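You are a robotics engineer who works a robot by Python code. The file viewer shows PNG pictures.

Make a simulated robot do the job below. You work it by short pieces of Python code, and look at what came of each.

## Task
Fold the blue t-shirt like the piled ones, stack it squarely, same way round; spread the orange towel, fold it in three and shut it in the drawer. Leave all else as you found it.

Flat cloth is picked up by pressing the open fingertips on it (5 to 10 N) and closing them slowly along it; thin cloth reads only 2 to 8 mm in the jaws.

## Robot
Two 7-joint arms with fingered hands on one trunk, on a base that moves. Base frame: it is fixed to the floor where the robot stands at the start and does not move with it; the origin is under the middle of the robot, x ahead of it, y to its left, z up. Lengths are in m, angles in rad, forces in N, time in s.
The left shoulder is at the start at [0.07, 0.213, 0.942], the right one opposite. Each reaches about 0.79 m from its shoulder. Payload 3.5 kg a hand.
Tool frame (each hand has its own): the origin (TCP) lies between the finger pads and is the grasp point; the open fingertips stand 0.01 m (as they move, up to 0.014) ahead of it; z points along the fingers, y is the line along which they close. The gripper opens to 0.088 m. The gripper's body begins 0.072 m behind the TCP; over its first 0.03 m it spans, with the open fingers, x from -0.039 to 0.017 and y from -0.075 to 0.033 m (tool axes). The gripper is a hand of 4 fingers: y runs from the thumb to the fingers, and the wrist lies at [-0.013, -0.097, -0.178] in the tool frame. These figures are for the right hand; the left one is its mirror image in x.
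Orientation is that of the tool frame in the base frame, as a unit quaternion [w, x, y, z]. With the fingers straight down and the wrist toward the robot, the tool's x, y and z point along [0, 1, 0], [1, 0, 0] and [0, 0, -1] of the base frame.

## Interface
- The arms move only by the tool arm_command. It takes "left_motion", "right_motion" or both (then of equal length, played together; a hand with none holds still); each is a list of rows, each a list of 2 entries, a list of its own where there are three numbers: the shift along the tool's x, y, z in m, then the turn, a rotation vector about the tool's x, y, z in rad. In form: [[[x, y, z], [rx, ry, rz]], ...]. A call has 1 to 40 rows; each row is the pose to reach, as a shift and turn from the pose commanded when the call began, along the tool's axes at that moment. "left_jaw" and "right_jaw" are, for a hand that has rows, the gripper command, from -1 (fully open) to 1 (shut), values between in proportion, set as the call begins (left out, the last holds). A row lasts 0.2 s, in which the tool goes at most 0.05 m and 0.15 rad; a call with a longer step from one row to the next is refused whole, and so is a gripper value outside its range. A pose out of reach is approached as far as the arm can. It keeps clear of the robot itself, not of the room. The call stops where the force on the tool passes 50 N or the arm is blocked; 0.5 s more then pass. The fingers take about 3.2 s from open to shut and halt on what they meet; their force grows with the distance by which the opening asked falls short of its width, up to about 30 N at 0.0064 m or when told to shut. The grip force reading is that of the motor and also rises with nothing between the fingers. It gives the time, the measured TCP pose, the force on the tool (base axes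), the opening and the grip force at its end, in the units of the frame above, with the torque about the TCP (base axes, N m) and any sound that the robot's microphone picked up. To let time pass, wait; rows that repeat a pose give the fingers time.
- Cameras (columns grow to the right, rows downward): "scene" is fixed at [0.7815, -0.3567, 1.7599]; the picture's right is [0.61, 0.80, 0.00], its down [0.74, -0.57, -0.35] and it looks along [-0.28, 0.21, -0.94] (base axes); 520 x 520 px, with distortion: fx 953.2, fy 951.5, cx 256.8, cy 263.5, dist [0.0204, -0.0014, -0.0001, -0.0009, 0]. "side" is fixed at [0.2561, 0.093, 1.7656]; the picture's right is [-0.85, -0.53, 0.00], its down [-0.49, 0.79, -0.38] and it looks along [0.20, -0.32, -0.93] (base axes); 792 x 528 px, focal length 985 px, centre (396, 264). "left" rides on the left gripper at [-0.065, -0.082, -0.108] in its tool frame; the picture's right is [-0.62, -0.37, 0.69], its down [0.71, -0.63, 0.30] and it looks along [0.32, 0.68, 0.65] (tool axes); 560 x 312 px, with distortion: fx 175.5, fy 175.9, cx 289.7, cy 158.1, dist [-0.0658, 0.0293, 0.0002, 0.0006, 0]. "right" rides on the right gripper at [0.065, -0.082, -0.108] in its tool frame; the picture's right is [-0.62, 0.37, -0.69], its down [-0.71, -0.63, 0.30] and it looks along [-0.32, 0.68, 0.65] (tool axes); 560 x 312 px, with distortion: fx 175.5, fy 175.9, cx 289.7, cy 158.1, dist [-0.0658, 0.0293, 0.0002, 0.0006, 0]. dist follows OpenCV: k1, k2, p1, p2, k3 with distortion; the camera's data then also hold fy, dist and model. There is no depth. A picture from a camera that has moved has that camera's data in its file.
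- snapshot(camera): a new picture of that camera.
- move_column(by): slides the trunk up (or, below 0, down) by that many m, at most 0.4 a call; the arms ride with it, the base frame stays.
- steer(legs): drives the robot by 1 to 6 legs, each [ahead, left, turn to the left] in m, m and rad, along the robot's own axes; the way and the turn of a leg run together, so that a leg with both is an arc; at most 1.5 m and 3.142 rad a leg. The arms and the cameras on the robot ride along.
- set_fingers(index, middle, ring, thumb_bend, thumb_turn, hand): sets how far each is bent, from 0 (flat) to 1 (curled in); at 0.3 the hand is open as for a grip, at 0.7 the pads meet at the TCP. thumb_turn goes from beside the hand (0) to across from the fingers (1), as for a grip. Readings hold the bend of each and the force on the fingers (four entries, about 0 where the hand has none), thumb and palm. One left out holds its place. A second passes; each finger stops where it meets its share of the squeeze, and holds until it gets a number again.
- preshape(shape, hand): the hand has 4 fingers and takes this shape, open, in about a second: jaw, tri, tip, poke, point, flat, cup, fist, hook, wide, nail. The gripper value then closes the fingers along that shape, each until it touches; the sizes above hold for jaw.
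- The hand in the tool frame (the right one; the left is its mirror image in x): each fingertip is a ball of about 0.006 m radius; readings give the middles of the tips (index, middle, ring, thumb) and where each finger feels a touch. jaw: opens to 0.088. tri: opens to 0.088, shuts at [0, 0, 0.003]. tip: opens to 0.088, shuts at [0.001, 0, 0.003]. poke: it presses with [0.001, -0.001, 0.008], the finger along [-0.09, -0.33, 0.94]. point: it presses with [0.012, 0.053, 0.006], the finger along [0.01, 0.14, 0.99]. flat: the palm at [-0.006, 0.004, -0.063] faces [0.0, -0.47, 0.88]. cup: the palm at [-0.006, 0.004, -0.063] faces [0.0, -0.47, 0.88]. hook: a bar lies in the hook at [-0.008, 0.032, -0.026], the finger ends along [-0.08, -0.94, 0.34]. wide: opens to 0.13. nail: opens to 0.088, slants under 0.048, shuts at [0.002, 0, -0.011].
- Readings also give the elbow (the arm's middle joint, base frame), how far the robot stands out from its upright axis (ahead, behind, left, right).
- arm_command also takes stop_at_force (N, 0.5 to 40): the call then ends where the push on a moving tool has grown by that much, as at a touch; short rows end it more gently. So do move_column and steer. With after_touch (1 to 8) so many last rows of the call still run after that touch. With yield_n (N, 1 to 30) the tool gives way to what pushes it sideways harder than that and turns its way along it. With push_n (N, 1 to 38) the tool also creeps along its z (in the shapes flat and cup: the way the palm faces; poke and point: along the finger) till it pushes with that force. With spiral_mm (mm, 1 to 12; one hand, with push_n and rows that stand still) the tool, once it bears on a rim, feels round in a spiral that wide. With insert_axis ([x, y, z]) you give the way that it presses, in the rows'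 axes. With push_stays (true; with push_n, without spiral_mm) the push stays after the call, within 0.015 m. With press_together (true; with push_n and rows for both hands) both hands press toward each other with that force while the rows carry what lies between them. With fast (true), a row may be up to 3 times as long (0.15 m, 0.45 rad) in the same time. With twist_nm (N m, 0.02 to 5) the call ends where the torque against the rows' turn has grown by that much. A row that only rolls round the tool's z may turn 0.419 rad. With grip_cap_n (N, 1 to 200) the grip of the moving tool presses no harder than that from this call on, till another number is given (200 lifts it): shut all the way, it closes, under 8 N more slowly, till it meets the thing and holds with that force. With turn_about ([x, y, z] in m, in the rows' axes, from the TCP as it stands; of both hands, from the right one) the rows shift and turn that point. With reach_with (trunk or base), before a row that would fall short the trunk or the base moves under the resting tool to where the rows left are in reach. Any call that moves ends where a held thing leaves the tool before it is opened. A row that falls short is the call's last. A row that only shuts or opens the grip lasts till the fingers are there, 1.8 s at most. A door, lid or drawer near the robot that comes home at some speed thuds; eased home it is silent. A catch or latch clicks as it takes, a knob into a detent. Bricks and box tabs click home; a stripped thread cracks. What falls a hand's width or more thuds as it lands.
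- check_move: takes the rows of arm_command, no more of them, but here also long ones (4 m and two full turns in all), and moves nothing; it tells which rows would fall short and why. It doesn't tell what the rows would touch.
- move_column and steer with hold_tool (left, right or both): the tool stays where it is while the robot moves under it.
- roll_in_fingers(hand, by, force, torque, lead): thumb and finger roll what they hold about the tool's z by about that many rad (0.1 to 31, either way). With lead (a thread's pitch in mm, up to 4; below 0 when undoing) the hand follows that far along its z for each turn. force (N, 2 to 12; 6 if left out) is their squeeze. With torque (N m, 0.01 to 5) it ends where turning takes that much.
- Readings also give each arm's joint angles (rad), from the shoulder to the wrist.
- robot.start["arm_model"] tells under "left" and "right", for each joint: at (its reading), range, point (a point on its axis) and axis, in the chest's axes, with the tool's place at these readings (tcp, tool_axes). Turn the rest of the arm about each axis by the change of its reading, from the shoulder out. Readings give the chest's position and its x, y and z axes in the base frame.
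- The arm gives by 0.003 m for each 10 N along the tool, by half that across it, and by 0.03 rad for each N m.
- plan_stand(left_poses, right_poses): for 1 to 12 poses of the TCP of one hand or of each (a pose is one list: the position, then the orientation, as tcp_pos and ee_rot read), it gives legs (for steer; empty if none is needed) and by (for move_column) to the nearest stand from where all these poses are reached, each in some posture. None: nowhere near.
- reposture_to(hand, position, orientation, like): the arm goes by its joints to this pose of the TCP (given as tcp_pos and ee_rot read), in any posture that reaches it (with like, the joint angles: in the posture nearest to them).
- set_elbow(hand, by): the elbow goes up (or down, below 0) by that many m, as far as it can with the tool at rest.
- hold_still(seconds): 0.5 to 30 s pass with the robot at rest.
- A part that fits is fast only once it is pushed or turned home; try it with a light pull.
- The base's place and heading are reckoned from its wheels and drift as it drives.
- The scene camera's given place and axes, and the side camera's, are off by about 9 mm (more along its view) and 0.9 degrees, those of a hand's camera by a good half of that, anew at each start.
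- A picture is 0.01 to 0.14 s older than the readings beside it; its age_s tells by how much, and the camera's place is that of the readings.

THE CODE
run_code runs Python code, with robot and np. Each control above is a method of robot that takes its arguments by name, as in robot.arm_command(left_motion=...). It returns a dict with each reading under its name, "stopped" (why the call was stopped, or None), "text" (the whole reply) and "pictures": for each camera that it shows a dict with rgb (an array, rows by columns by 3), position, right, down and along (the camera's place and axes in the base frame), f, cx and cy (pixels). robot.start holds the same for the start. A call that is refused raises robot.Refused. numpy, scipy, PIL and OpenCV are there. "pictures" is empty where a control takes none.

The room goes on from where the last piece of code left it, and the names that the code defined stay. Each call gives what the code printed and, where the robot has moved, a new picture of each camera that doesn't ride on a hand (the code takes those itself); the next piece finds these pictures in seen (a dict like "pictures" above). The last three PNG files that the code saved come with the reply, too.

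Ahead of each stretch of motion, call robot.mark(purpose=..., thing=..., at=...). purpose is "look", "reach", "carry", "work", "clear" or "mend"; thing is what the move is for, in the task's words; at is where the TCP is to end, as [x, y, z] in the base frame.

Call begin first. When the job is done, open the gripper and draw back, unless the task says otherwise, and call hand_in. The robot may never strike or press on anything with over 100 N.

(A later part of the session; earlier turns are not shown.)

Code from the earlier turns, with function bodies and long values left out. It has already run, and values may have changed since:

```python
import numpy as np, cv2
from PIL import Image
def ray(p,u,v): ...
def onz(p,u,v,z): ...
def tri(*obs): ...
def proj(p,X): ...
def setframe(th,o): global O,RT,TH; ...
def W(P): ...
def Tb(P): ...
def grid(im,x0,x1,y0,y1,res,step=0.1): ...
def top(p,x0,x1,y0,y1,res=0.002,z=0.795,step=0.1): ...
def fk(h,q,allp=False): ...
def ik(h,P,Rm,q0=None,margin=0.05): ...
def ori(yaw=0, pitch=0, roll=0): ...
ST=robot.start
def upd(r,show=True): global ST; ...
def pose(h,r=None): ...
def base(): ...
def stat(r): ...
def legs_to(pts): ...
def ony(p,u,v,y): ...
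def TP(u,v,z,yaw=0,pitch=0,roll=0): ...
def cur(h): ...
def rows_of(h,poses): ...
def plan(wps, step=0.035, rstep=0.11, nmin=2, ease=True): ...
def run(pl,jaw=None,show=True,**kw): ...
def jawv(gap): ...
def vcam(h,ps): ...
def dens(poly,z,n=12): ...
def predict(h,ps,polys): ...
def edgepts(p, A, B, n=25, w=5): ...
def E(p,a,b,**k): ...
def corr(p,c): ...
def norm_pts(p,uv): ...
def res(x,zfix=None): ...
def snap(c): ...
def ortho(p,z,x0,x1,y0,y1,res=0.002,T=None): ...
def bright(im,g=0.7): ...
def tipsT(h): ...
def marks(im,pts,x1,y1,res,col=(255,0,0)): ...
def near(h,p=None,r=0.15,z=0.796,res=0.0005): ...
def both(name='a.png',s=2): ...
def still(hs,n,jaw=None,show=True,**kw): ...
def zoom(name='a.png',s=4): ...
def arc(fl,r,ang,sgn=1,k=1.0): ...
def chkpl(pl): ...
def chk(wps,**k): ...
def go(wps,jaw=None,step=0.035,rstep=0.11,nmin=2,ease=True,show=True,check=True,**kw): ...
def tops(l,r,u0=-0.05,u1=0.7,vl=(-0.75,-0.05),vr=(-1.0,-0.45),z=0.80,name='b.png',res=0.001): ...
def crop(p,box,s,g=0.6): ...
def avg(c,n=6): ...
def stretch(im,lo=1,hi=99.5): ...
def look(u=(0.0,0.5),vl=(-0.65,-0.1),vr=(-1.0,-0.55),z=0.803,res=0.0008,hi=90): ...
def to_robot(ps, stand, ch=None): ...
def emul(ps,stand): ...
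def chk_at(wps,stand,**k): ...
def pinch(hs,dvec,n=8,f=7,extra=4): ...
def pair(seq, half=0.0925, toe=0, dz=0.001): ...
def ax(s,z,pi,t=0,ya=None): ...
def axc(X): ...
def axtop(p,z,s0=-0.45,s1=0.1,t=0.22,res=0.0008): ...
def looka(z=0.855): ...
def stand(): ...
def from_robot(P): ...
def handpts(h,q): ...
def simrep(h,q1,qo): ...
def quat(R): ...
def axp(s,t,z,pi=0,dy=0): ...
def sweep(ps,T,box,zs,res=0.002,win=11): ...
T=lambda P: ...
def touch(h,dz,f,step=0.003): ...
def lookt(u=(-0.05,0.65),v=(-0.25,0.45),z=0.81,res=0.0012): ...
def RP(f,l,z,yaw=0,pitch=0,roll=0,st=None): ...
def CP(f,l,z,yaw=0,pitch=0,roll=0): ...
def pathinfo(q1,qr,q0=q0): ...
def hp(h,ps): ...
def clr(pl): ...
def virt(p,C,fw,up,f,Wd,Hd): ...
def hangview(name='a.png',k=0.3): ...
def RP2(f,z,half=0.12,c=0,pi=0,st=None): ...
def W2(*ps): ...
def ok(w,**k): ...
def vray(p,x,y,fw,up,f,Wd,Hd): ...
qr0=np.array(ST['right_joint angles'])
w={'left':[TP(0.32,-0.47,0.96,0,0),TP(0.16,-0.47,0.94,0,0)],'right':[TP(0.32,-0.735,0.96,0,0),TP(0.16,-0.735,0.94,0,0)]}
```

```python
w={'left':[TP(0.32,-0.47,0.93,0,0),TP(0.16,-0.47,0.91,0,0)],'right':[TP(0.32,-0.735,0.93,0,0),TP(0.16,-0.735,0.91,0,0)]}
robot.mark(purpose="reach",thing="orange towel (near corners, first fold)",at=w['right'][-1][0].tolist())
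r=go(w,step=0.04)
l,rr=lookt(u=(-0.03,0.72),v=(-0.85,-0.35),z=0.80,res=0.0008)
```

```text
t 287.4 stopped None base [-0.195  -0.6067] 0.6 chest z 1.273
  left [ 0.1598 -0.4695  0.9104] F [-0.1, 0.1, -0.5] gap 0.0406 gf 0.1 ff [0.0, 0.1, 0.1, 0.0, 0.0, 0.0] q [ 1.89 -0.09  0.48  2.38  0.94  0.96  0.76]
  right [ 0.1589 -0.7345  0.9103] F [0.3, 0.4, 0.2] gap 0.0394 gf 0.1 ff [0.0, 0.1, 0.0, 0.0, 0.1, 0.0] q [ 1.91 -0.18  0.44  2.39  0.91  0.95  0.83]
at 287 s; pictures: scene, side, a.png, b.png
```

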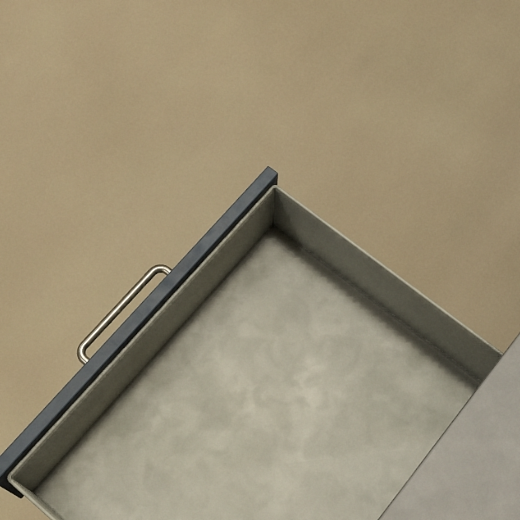

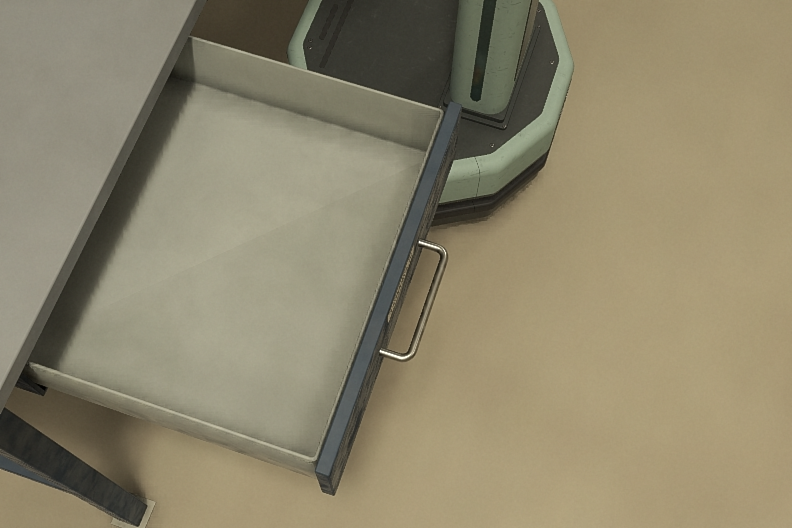

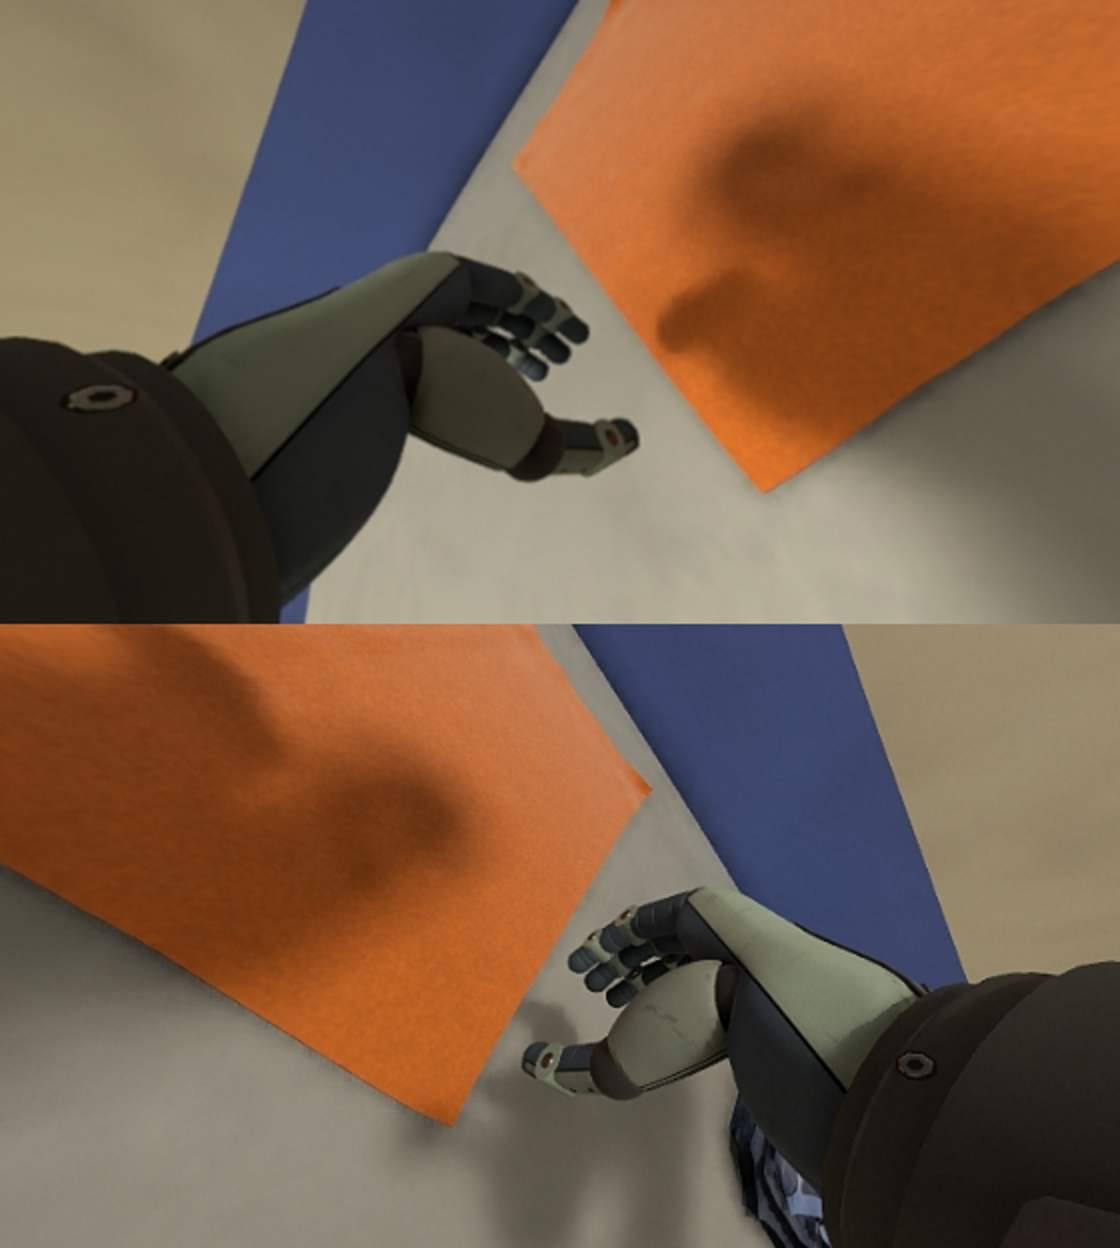

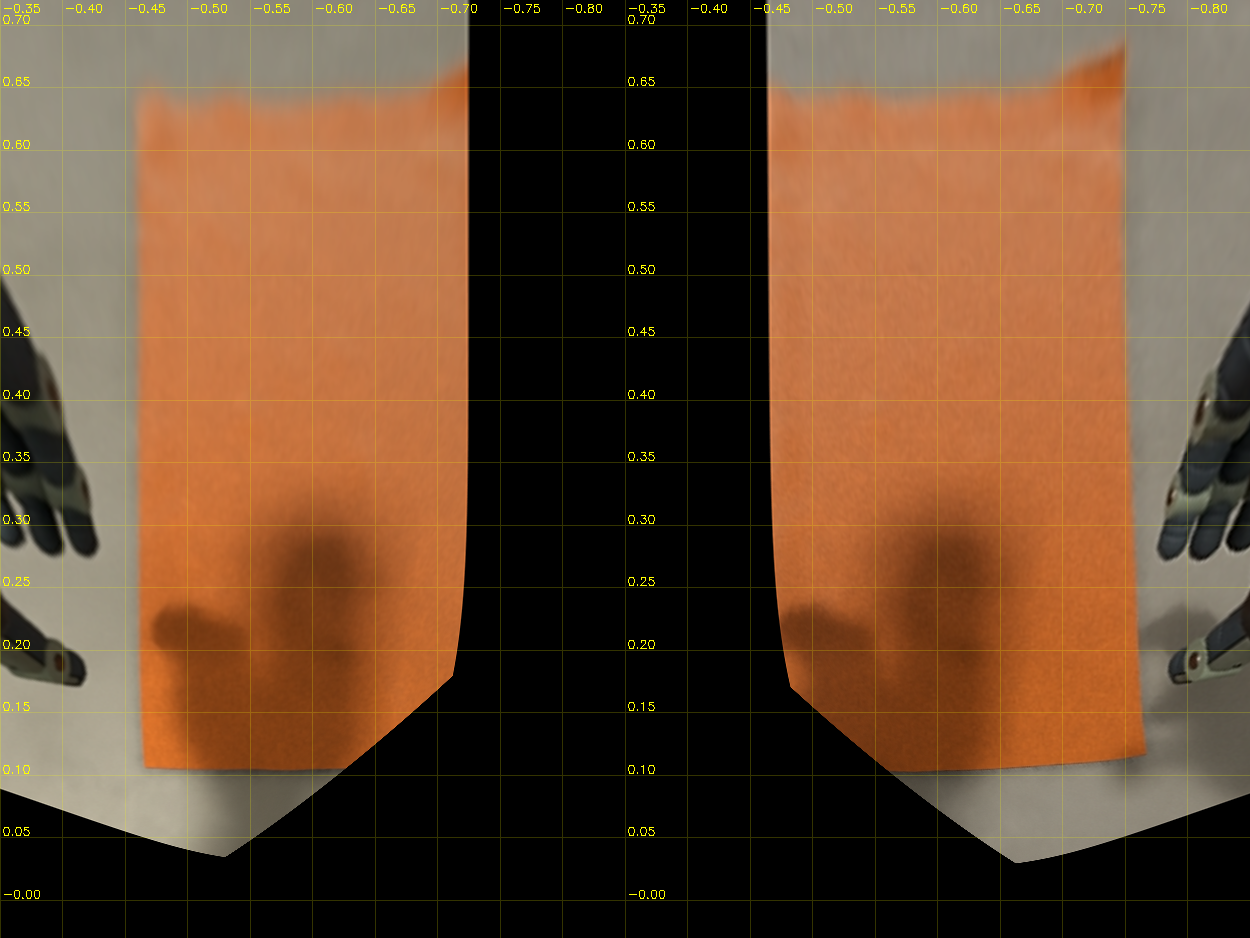

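```python
w={'left':[TP(0.134,-0.483,0.86,1.5,0),TP(0.130,-0.485,0.826,1.5,0)],'right':[TP(0.141,-0.744,0.86,1.5,0),TP(0.138,-0.745,0.824,1.5,0)]}
robot.mark(purpose="reach",thing="orange towel (near corners, first fold)",at=w['right'][-1][0].tolist())
r=go(w,jaw={'left':jawv(0.035),'right':jawv(0.035)},step=0.02)
def cornerview(u,vl,vr,z=0.80,res=0.0003,name='b.png'):
    l,r=avg('left',4),avg('right',4)
    A=marks(top(l,*u,*vl,res,z,0.02),tipsT('left'),u[1],vl[1],res);B=marks(top(r,*u,*vr,res,z,0.02),tipsT('right'),u[1],vr[1],res)
    Image.fromarray(np.hstack([A,B])).save(name)
    Image.fromarray(bright(np.hstack([l['rgb'][100:290,210:400],r['rgb'][100:290,180:370]]),0.7)).resize((380*4,190*4),Image.BICUBIC).save('a.png');return l,r
l,rr=cornerview((0.06,0.24),(-0.6,-0.42),(-0.8,-0.62))
print(tipsT('left'),tipsT('right'))
```

```text
t 289.1 stopped None base [-0.195  -0.6067] 0.6 chest z 1.2737
  left [ 0.1301 -0.4855  0.8259] F [-0.3, 0.4, -0.6] gap 0.0347 gf 0.0 ff [0.0, 0.0, 0.0, 0.0, 0.0, 0.0] q [ 1.49 -0.21  0.44  2.13  1.22  1.06  1.03]
  right [ 0.138  -0.7449  0.8235] F [0.6, 0.3, 0.4] gap 0.0347 gf 0.0 ff [0.1, 0.0, 0.0, 0.1, 0.0, 0.0] q [ 1.57 -0.16  0.32  2.16  0.89  1.13  0.76]
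[[ 0.1535 -0.4904  0.8231]
 [ 0.1533 -0.4761  0.822 ]
 [ 0.1535 -0.4616  0.8255]
 [ 0.1058 -0.4864  0.8241]] [[ 0.161  -0.7399  0.8204]
 [ 0.1626 -0.7532  0.8202]
 [ 0.1639 -0.7674  0.8224]
 [ 0.1142 -0.7458  0.8198]]
at 289 s; pictures: scene, side, b.png, a.png
```

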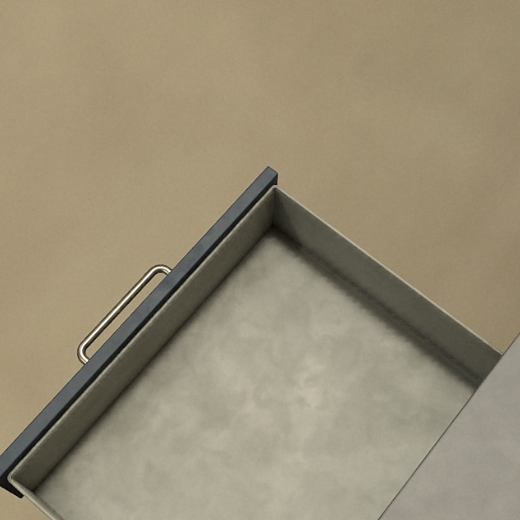

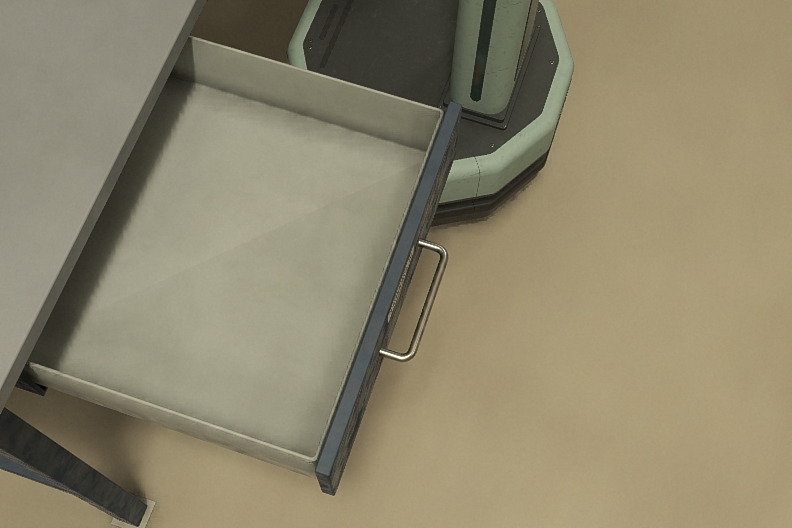

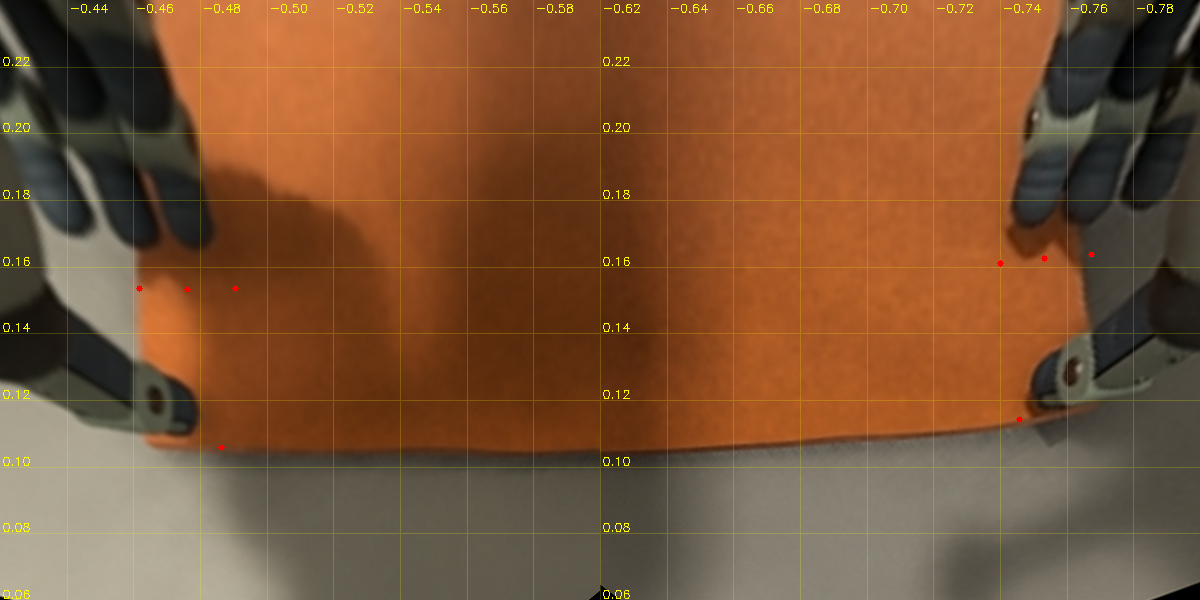

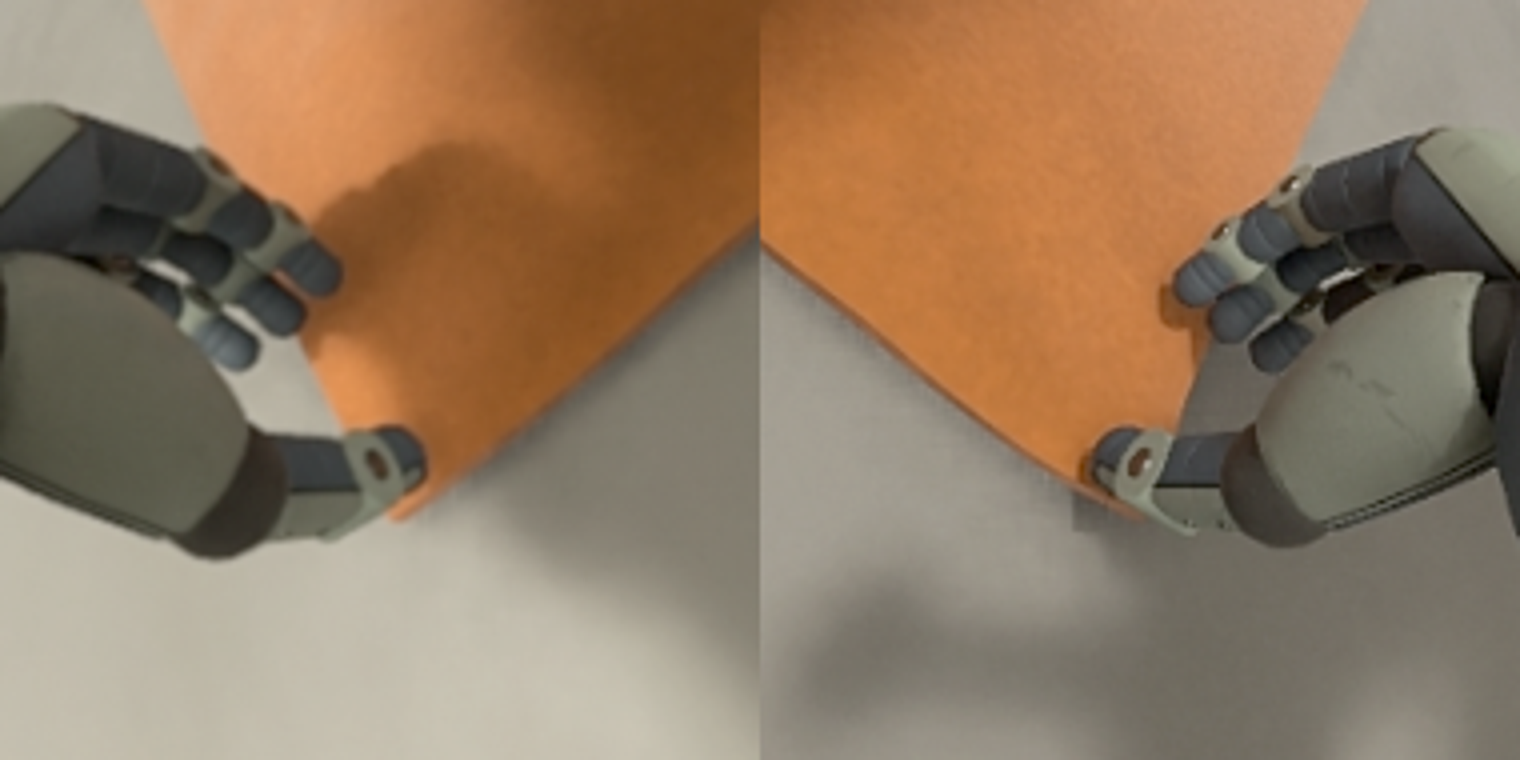

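```python
robot.mark(purpose="reach",thing="orange towel (pinch the near corners)",at=W([0.154,-0.745,0.81]).tolist())
r=go({'left':[TP(0.132,-0.4855,0.815,1.5,0)],'right':[TP(0.140,-0.745,0.813,1.5,0)]},step=0.006,show=False)
r=pinch(['left','right'],{'left':(0.014,0),'right':(0.014,0)},n=7,f=7,extra=2)
print(ST['left_fingertips'],ST['right_fingertips'])
l,rr=cornerview((0.06,0.24),(-0.6,-0.42),(-0.8,-0.62))
```

```text
t 291.6 stopped None base [-0.195  -0.6067] 0.6 chest z 1.2723
  left [ 0.132  -0.4856  0.8116] F [-0.6, 0.6, 7.6] gap 0.0342 gf 0.1 ff [0.0, 0.0, 0.0, 0.0, 0.0, 0.0] q [ 1.48 -0.17  0.43  2.09  1.12  1.09  0.89]
  right [ 0.1401 -0.7446  0.8117] F [0.5, 0.4, 7.5] gap 0.0334 gf 0.1 ff [0.1, 0.1, 0.0, 0.0, 0.1, 0.1] q [ 1.55 -0.16  0.28  2.12  0.78  1.14  0.67]
t 293.9 stopped None base [-0.195  -0.6067] 0.6 chest z 1.272
  left [ 0.1469 -0.4857  0.8127] F [0.2, 0.8, 6.6] gap 0.0 gf 30.2 ff [0.0, 0.1, 0.1, 0.0, 0.0, 0.0] q [ 1.53 -0.17  0.4   2.07  0.96  1.05  0.76]
  right [ 0.1542 -0.7443  0.8121] F [0.2, 0.5, 6.0] gap 0.0 gf 29.8 ff [0.0, 0.0, 0.0, 0.1, 0.1, 0.0] q [ 1.6  -0.19  0.23  2.1   0.64  1.09  0.59]
[[-0.0057, 0.0026, 0.0035], [0.0112, 0.0017, 0.0035], [0.0237, -0.0016, 0.0011], [0.0005, -0.0104, 0.0043]] [[0.005, 0.0018, 0.0024], [-0.008, 0.0008, 0.0025], [-0.0238, -0.0025, 0.0005], [0.0001, -0.01, 0.0028]]
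at 294 s; pictures: scene, side, b.png, a.png
```

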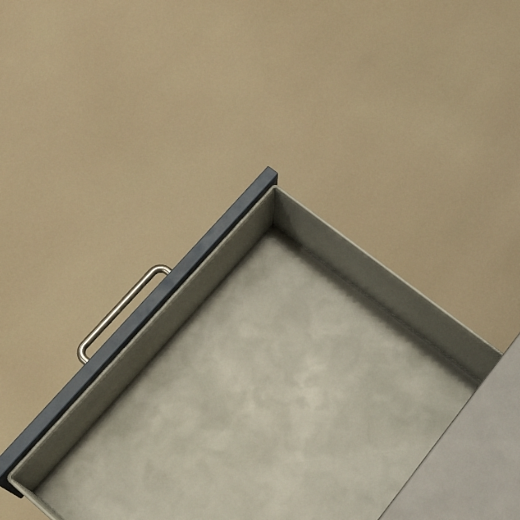

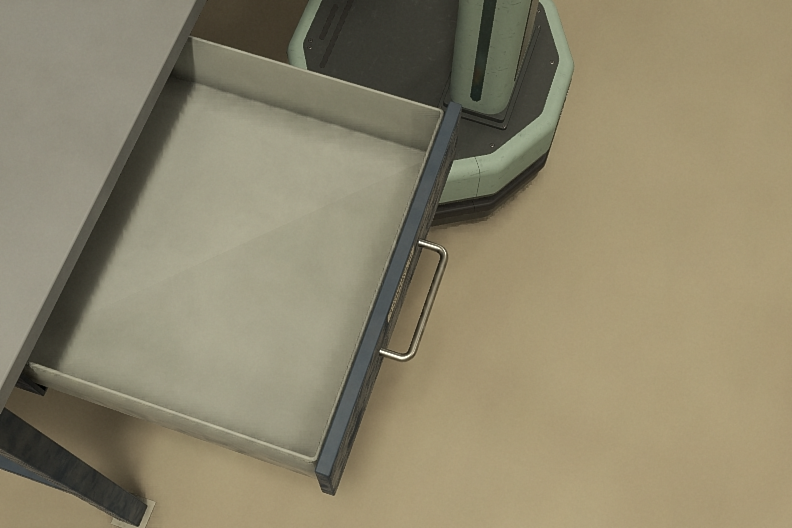

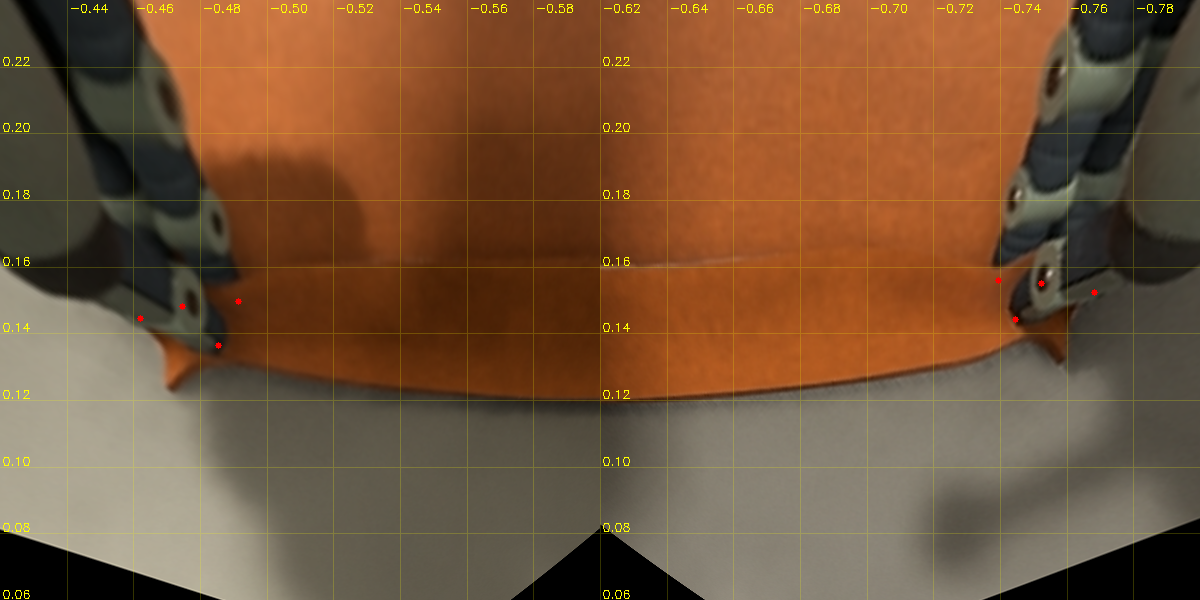

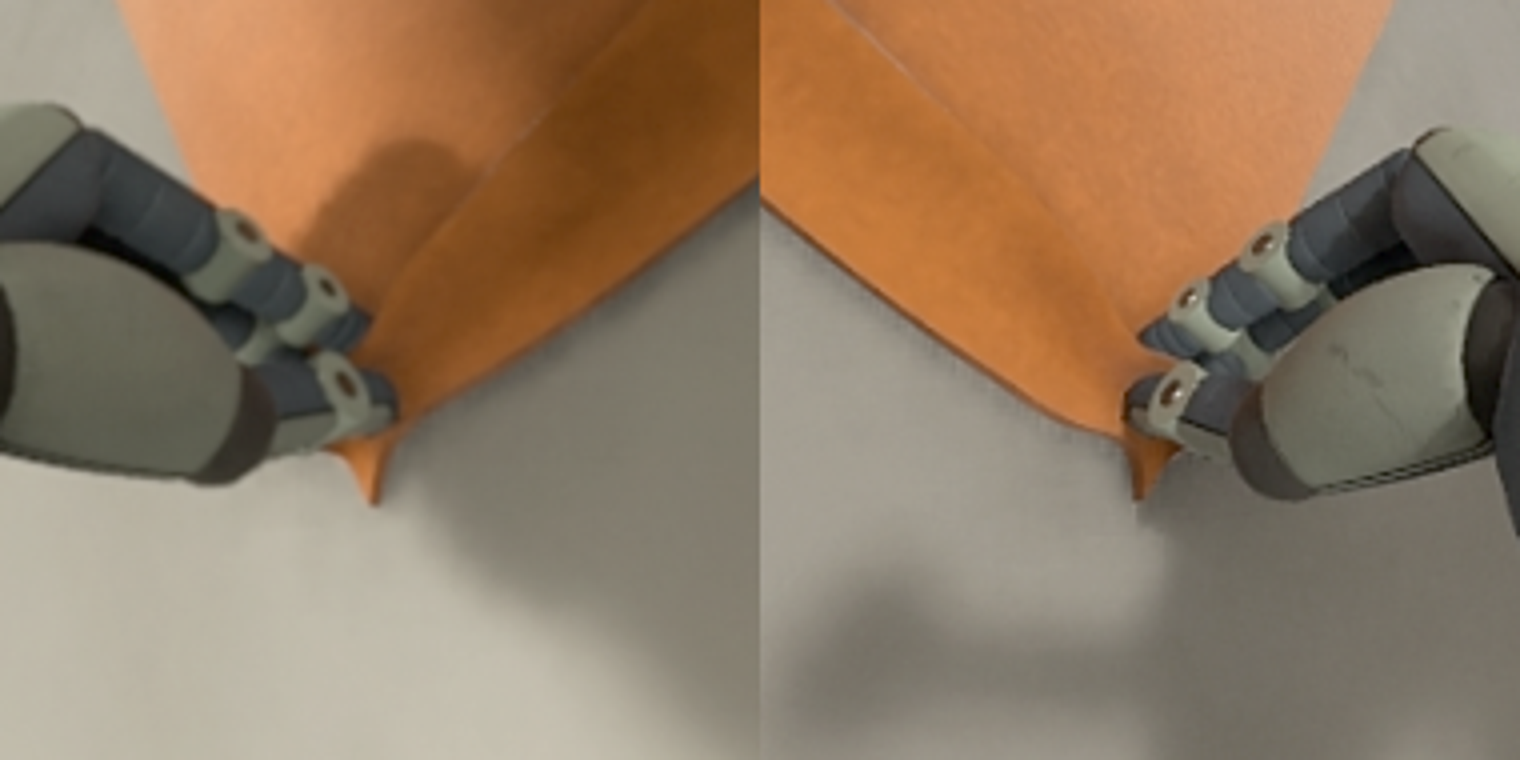

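```python
seq=[(0.183,0.866,0.001,0),(0.275,0.905,0.005,-5),(0.365,0.875,0.009,-12),(0.406,0.829,0.010,-15)]
w={'left':[TP(u-0.003,-0.4857+dv,z+0.001,1.5,p) for u,z,dv,p in seq],'right':[TP(u+0.004,-0.7443+dv,z,1.5,p) for u,z,dv,p in seq]}
robot.mark(purpose="work",thing="orange towel (fold the near third over)",at=w['right'][-1][0].tolist())
r=go(w,step=0.02)
l,rr=lookt(u=(0.2,0.7),v=(-0.85,-0.38),z=0.805,res=0.0007)
```

```text
t 298.4 stopped None base [-0.195  -0.6067] 0.6 chest z 1.2718
  left [ 0.4018 -0.4749  0.8268] F [-0.6, 0.2, -0.4] gap 0.0 gf 30.1 ff [0.0, 0.1, 0.0, 0.1, 0.1, 0.0] q [ 1.58 -0.03  0.34  1.01  0.34 -0.16 -0.14]
  right [ 0.4098 -0.7342  0.827 ] F [0.3, 0.1, 0.1] gap 0.0 gf 29.7 ff [0.1, 0.1, 0.0, 0.0, 0.1, 0.1] q [ 1.59 -0.07  0.19  1.    0.2  -0.19 -0.06]
at 298 s; pictures: scene, side, a.png, b.png
```

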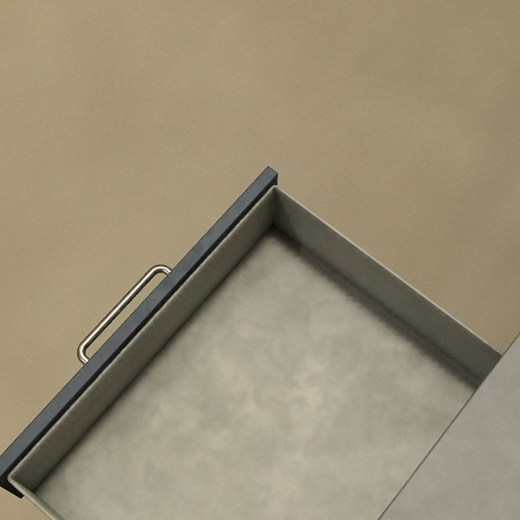

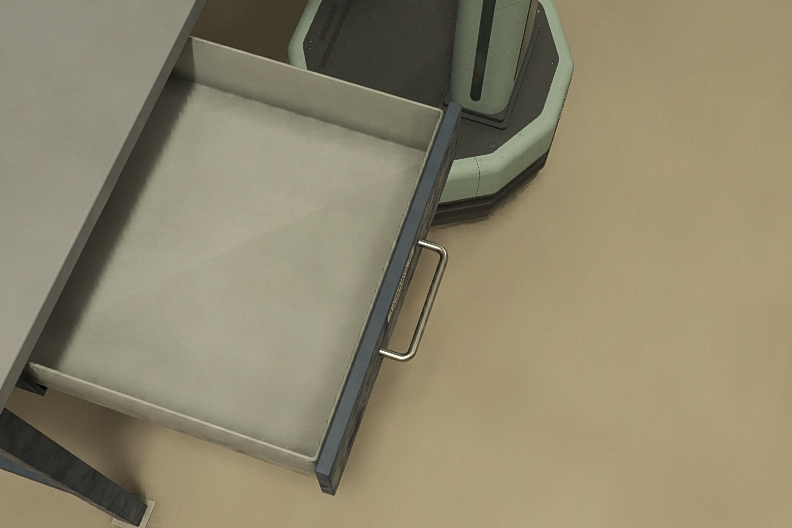

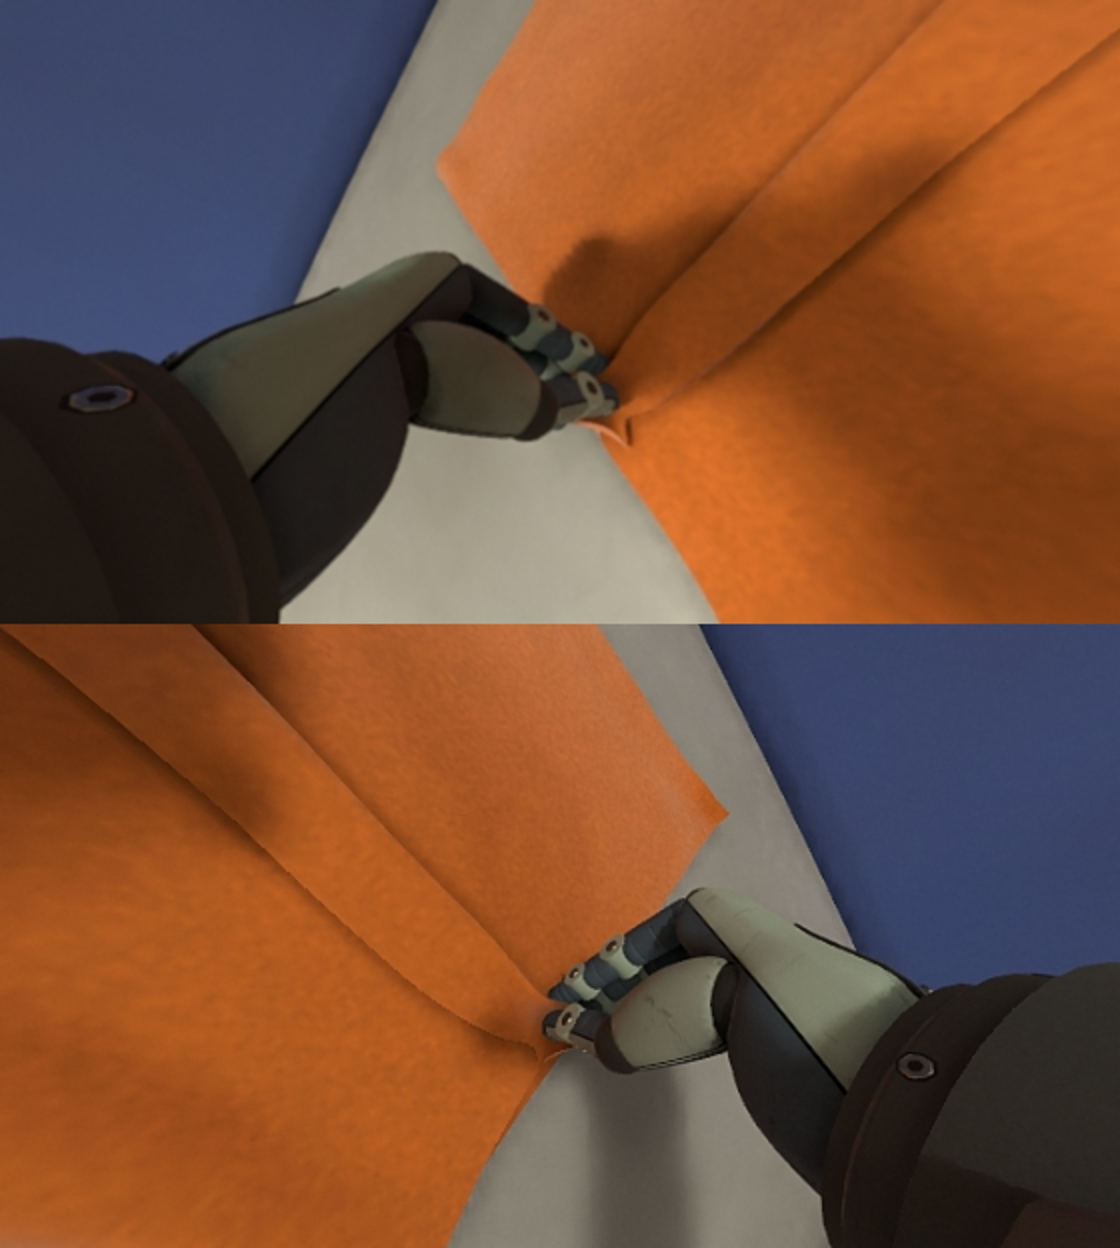

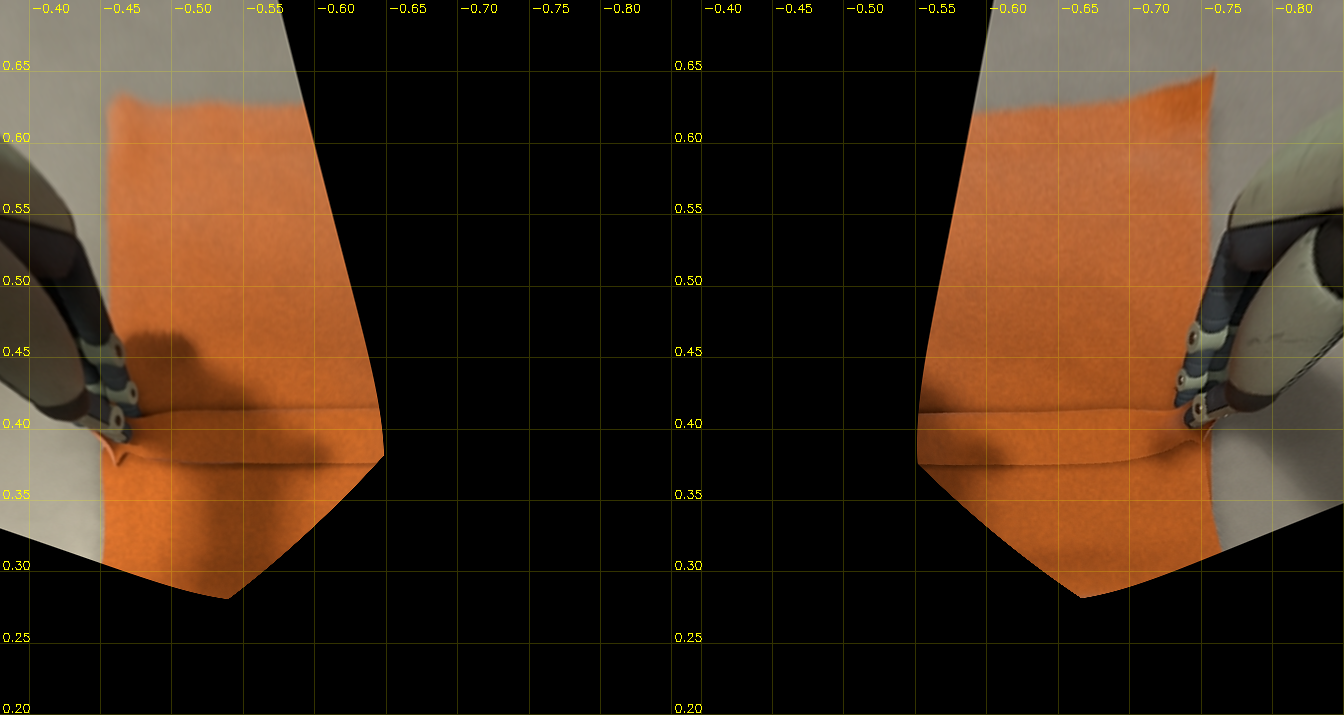

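```python
w={'left':[TP(0.403,-0.475,0.829,1.5,-2)],'right':[TP(0.411,-0.734,0.828,1.5,-2)]}
robot.mark(purpose="clear",thing="orange towel (let go of the first fold)",at=w['right'][-1][0].tolist())
r=go(w,jaw={'left':jawv(0.06),'right':jawv(0.06)},nmin=9)
print(tipsT('left'),tipsT('right'))
l,rr=lookt(u=(0.25,0.55),v=(-0.8,-0.42),z=0.807,res=0.0005)
```

```text
t 300.5 stopped None base [-0.195  -0.6067] 0.6 chest z 1.2717
  left [ 0.4029 -0.4749  0.8287] F [-0.4, 0.4, -0.5] gap 0.0592 gf 0.2 ff [0.0, 0.0, 0.0, 0.0, 0.1, 0.0] q [ 1.63  0.    0.34  1.24  0.3   0.24 -0.09]
  right [ 0.4108 -0.7348  0.8279] F [0.3, 0.3, 0.4] gap 0.0594 gf 0.1 ff [0.0, 0.0, 0.0, 0.1, 0.0, 0.0] q [ 1.64 -0.06  0.19  1.22  0.18  0.19 -0.03]
[[ 0.4384 -0.4789  0.8241]
 [ 0.4386 -0.4656  0.8237]
 [ 0.4383 -0.4503  0.8274]
 [ 0.3664 -0.4755  0.8278]] [[ 0.446  -0.7285  0.824 ]
 [ 0.4465 -0.7443  0.8235]
 [ 0.4471 -0.7573  0.8259]
 [ 0.3746 -0.7357  0.8263]]
at 301 s; pictures: scene, side, a.png, b.png
```

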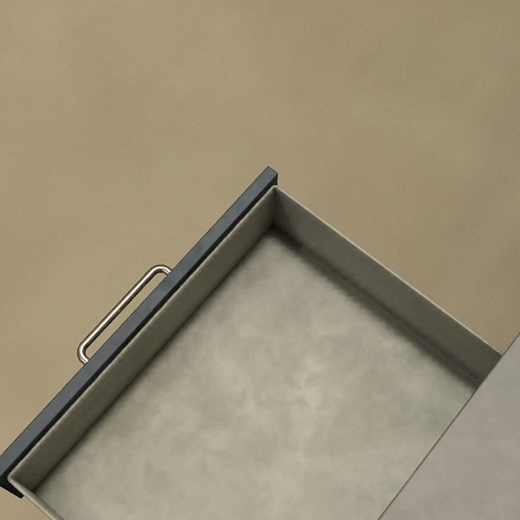

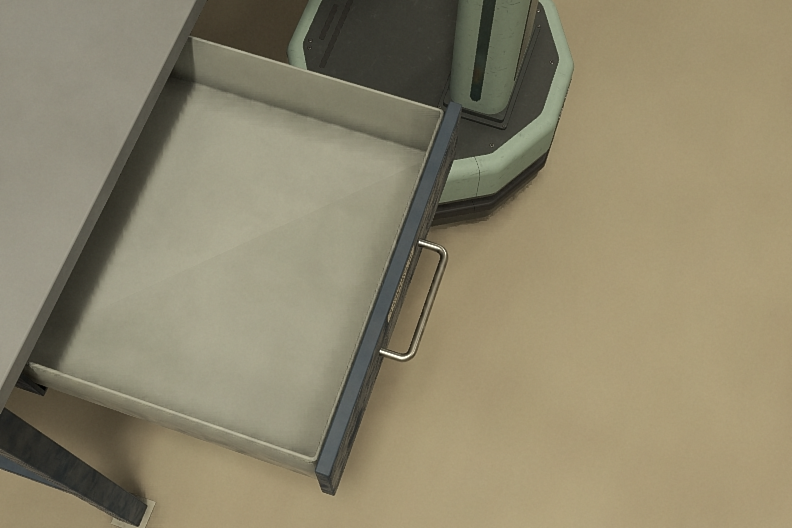

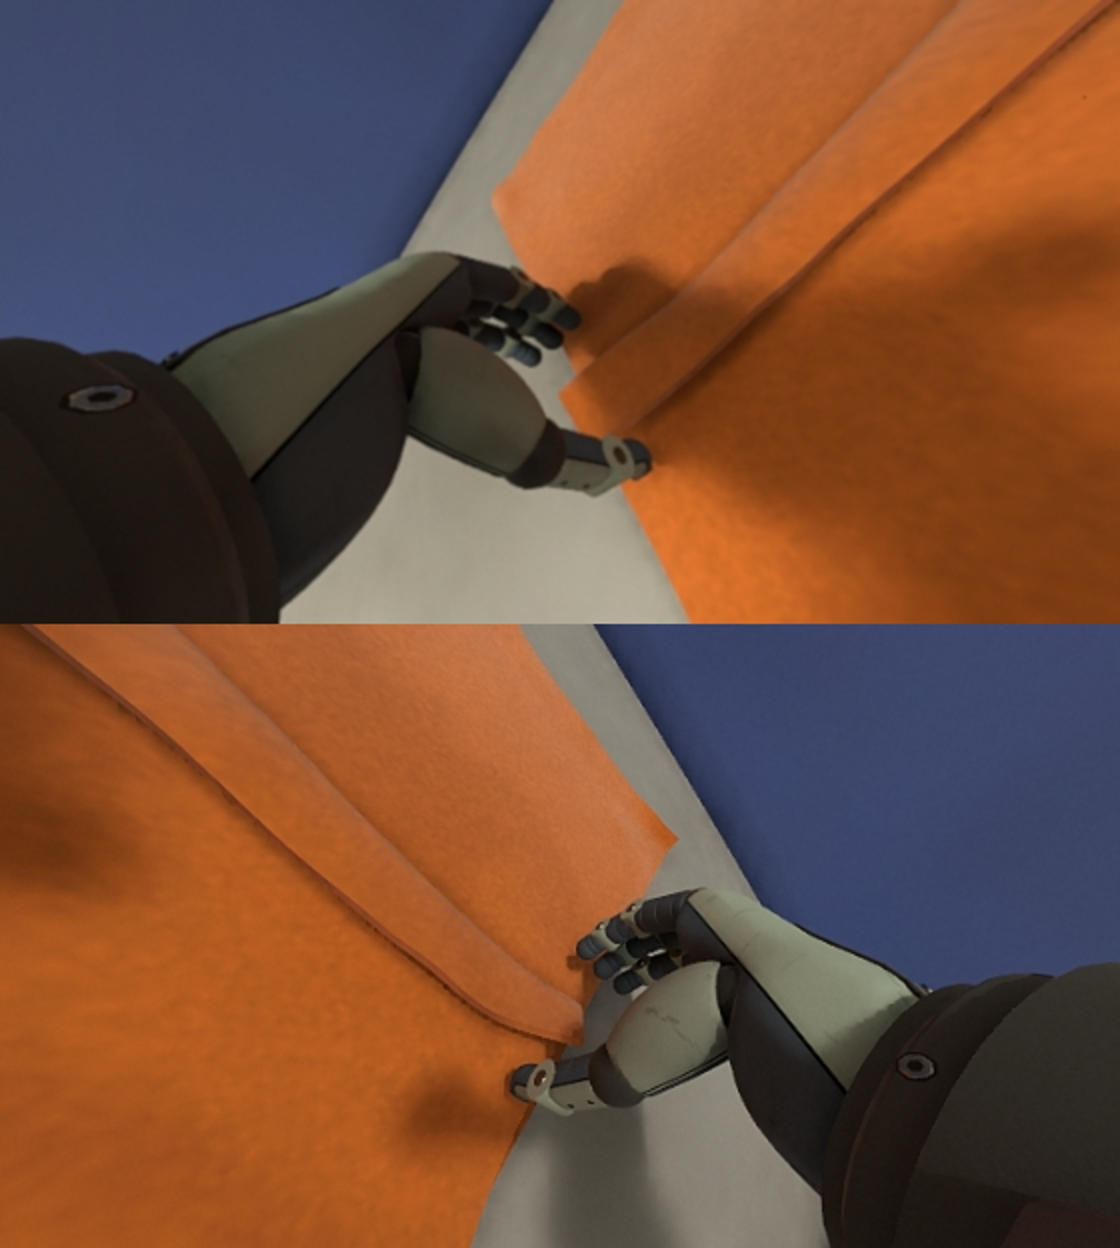

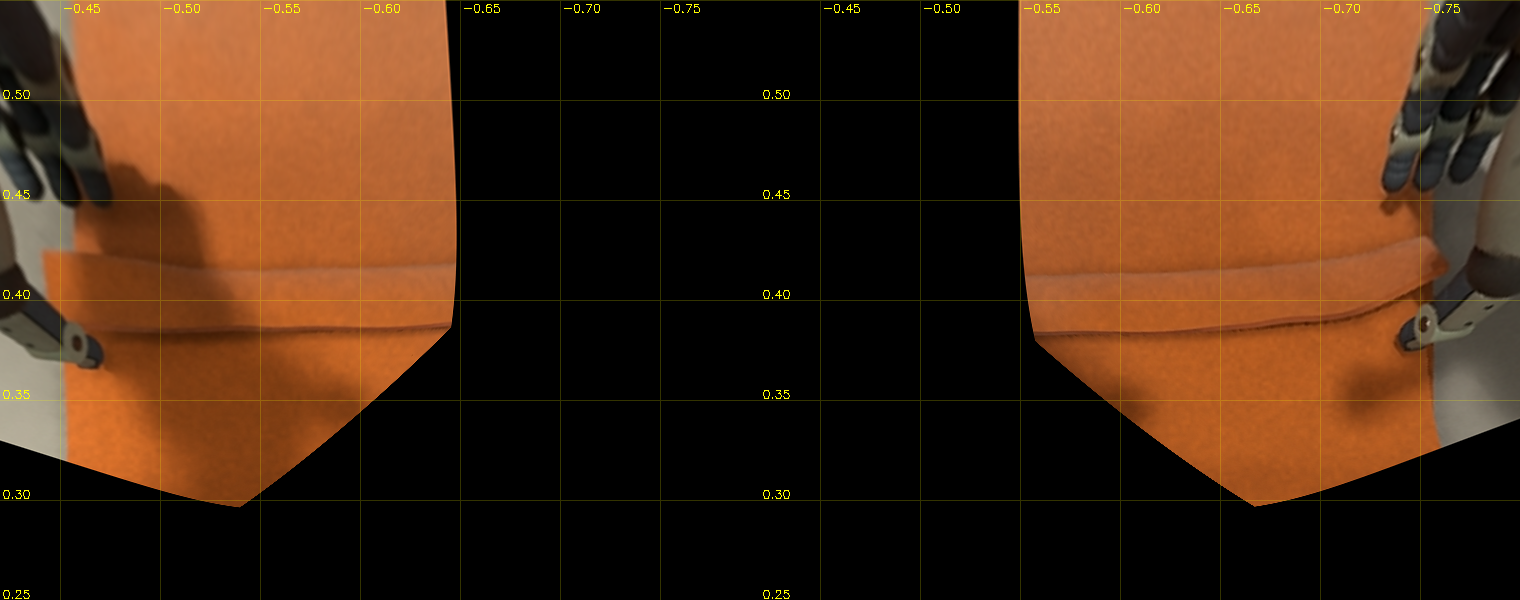

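```python
seq=[(0.398,0.025,0.824,3),(0.408,0.036,0.8205,4),(0.45,0.036,0.8205,4),(0.497,0.036,0.8205,4),(0.515,0.03,0.845,2)]
w={'left':[TP(u-0.002,-0.475-dv,z,1.5,p) for u,dv,z,p in seq],'right':[TP(u+0.004,-0.734+dv,z,1.5,p) for u,dv,z,p in seq]}
print(clr(plan(w,step=0.01))[5])
robot.mark(purpose="work",thing="orange towel (smooth the folded hem flat)",at=w['right'][-1][0].tolist())
r=go(w,step=0.011)
l,rr=lookt(u=(0.35,0.7),v=(-0.8,-0.42),z=0.805,res=0.0005)
```

```text
(0.186, 0.012)
Traceback (most recent call last):
  File "code105", line 5, in <module>
    r=go(w,step=0.011)
  File "code19", line 13, in go
    if 'every row is in reach' not in t: raise RuntimeError(t)
                                         ^^^^^^^^^^^^^^^^^^^^^
RuntimeError: left hand would fall short: row 14, 15, 16, 17, 18 (row 14: the arm is stretched; short by 0.003 m and 0.0 rad; the last pose is in reach with the trunk moved by -0.05 m; with reach_with the robot looks for a place from which the rows are in reach)
at 301 s; pictures: scene, side
```

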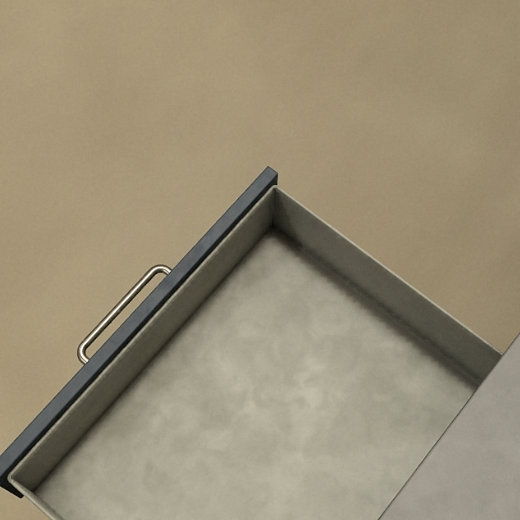

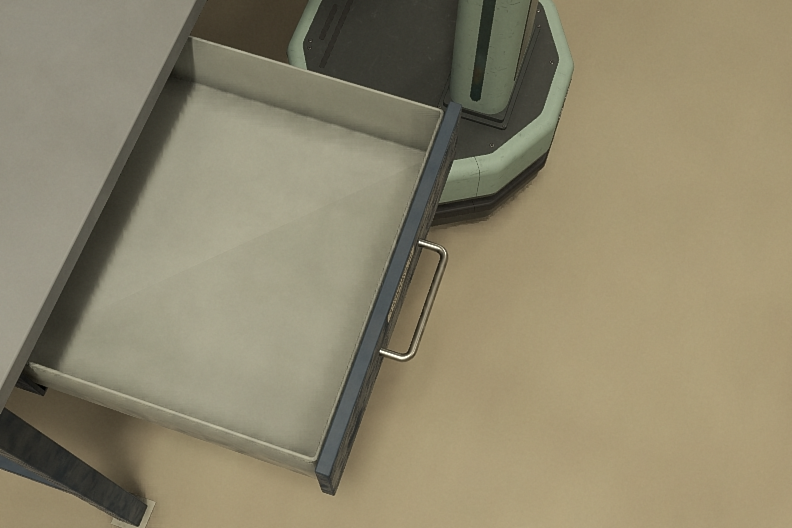

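```python
seq=[(0.398,0.025,0.824,3),(0.403,0.034,0.8205,4)]
w={'left':[TP(u-0.002,-0.475-dv,z,1.5,p) for u,dv,z,p in seq],'right':[TP(u+0.004,-0.734+dv,z,1.5,p) for u,dv,z,p in seq]}
robot.mark(purpose="work",thing="orange towel (smooth the folded hem flat)",at=W([0.555,-0.70,0.82]).tolist())
r=go(w,step=0.011)
print(tipsT('left'),tipsT('right'))
r=upd(robot.steer(legs=legs_to([(-0.047,-0.605,0.6)])))
l,rr=lookt(u=(0.38,0.7),v=(-0.8,-0.42),z=0.805,res=0.0005)
```

```text
t 302.0 stopped None base [-0.195  -0.6067] 0.6 chest z 1.2718
  left [ 0.4017 -0.5093  0.8206] F [-0.4, 0.5, -0.4] gap 0.0592 gf 0.1 ff [0.0, 0.0, 0.0, 0.0, 0.1, 0.0] q [ 1.58 -0.08  0.36  1.23  0.37  0.39 -0.02]
  right [ 0.4072 -0.6991  0.821 ] F [0.3, 0.2, 0.0] gap 0.0594 gf 0.1 ff [0.0, 0.0, 0.1, 0.0, 0.0, 0.0] q [ 1.6  -0.13  0.22  1.24  0.26  0.36  0.03]
[[ 0.4375 -0.5132  0.8197]
 [ 0.4377 -0.4999  0.8194]
 [ 0.437  -0.4846  0.8231]
 [ 0.3642 -0.5112  0.8159]] [[ 0.4426 -0.6927  0.821 ]
 [ 0.4432 -0.7085  0.8205]
 [ 0.4436 -0.7215  0.8229]
 [ 0.3714 -0.7     0.8155]]
t 307.9 stopped None base [-0.0501 -0.604 ] 0.4 chest z 1.2717
  left [ 0.5462 -0.5106  0.8207] F [-0.3, 0.6, -0.7] gap 0.0587 gf 0.0 ff [0.1, 0.0, 0.0, 0.0, 0.0, 0.1] q [ 1.58 -0.08  0.36  1.24  0.37  0.39 -0.02]
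  right [ 0.5516 -0.7009  0.8209] F [0.6, 0.0, 0.4] gap 0.0594 gf 0.0 ff [0.0, 0.0, 0.0, 0.1, 0.1, 0.1] q [ 1.6  -0.13  0.22  1.24  0.26  0.36  0.03]
at 308 s; pictures: scene, side, a.png, b.png
```

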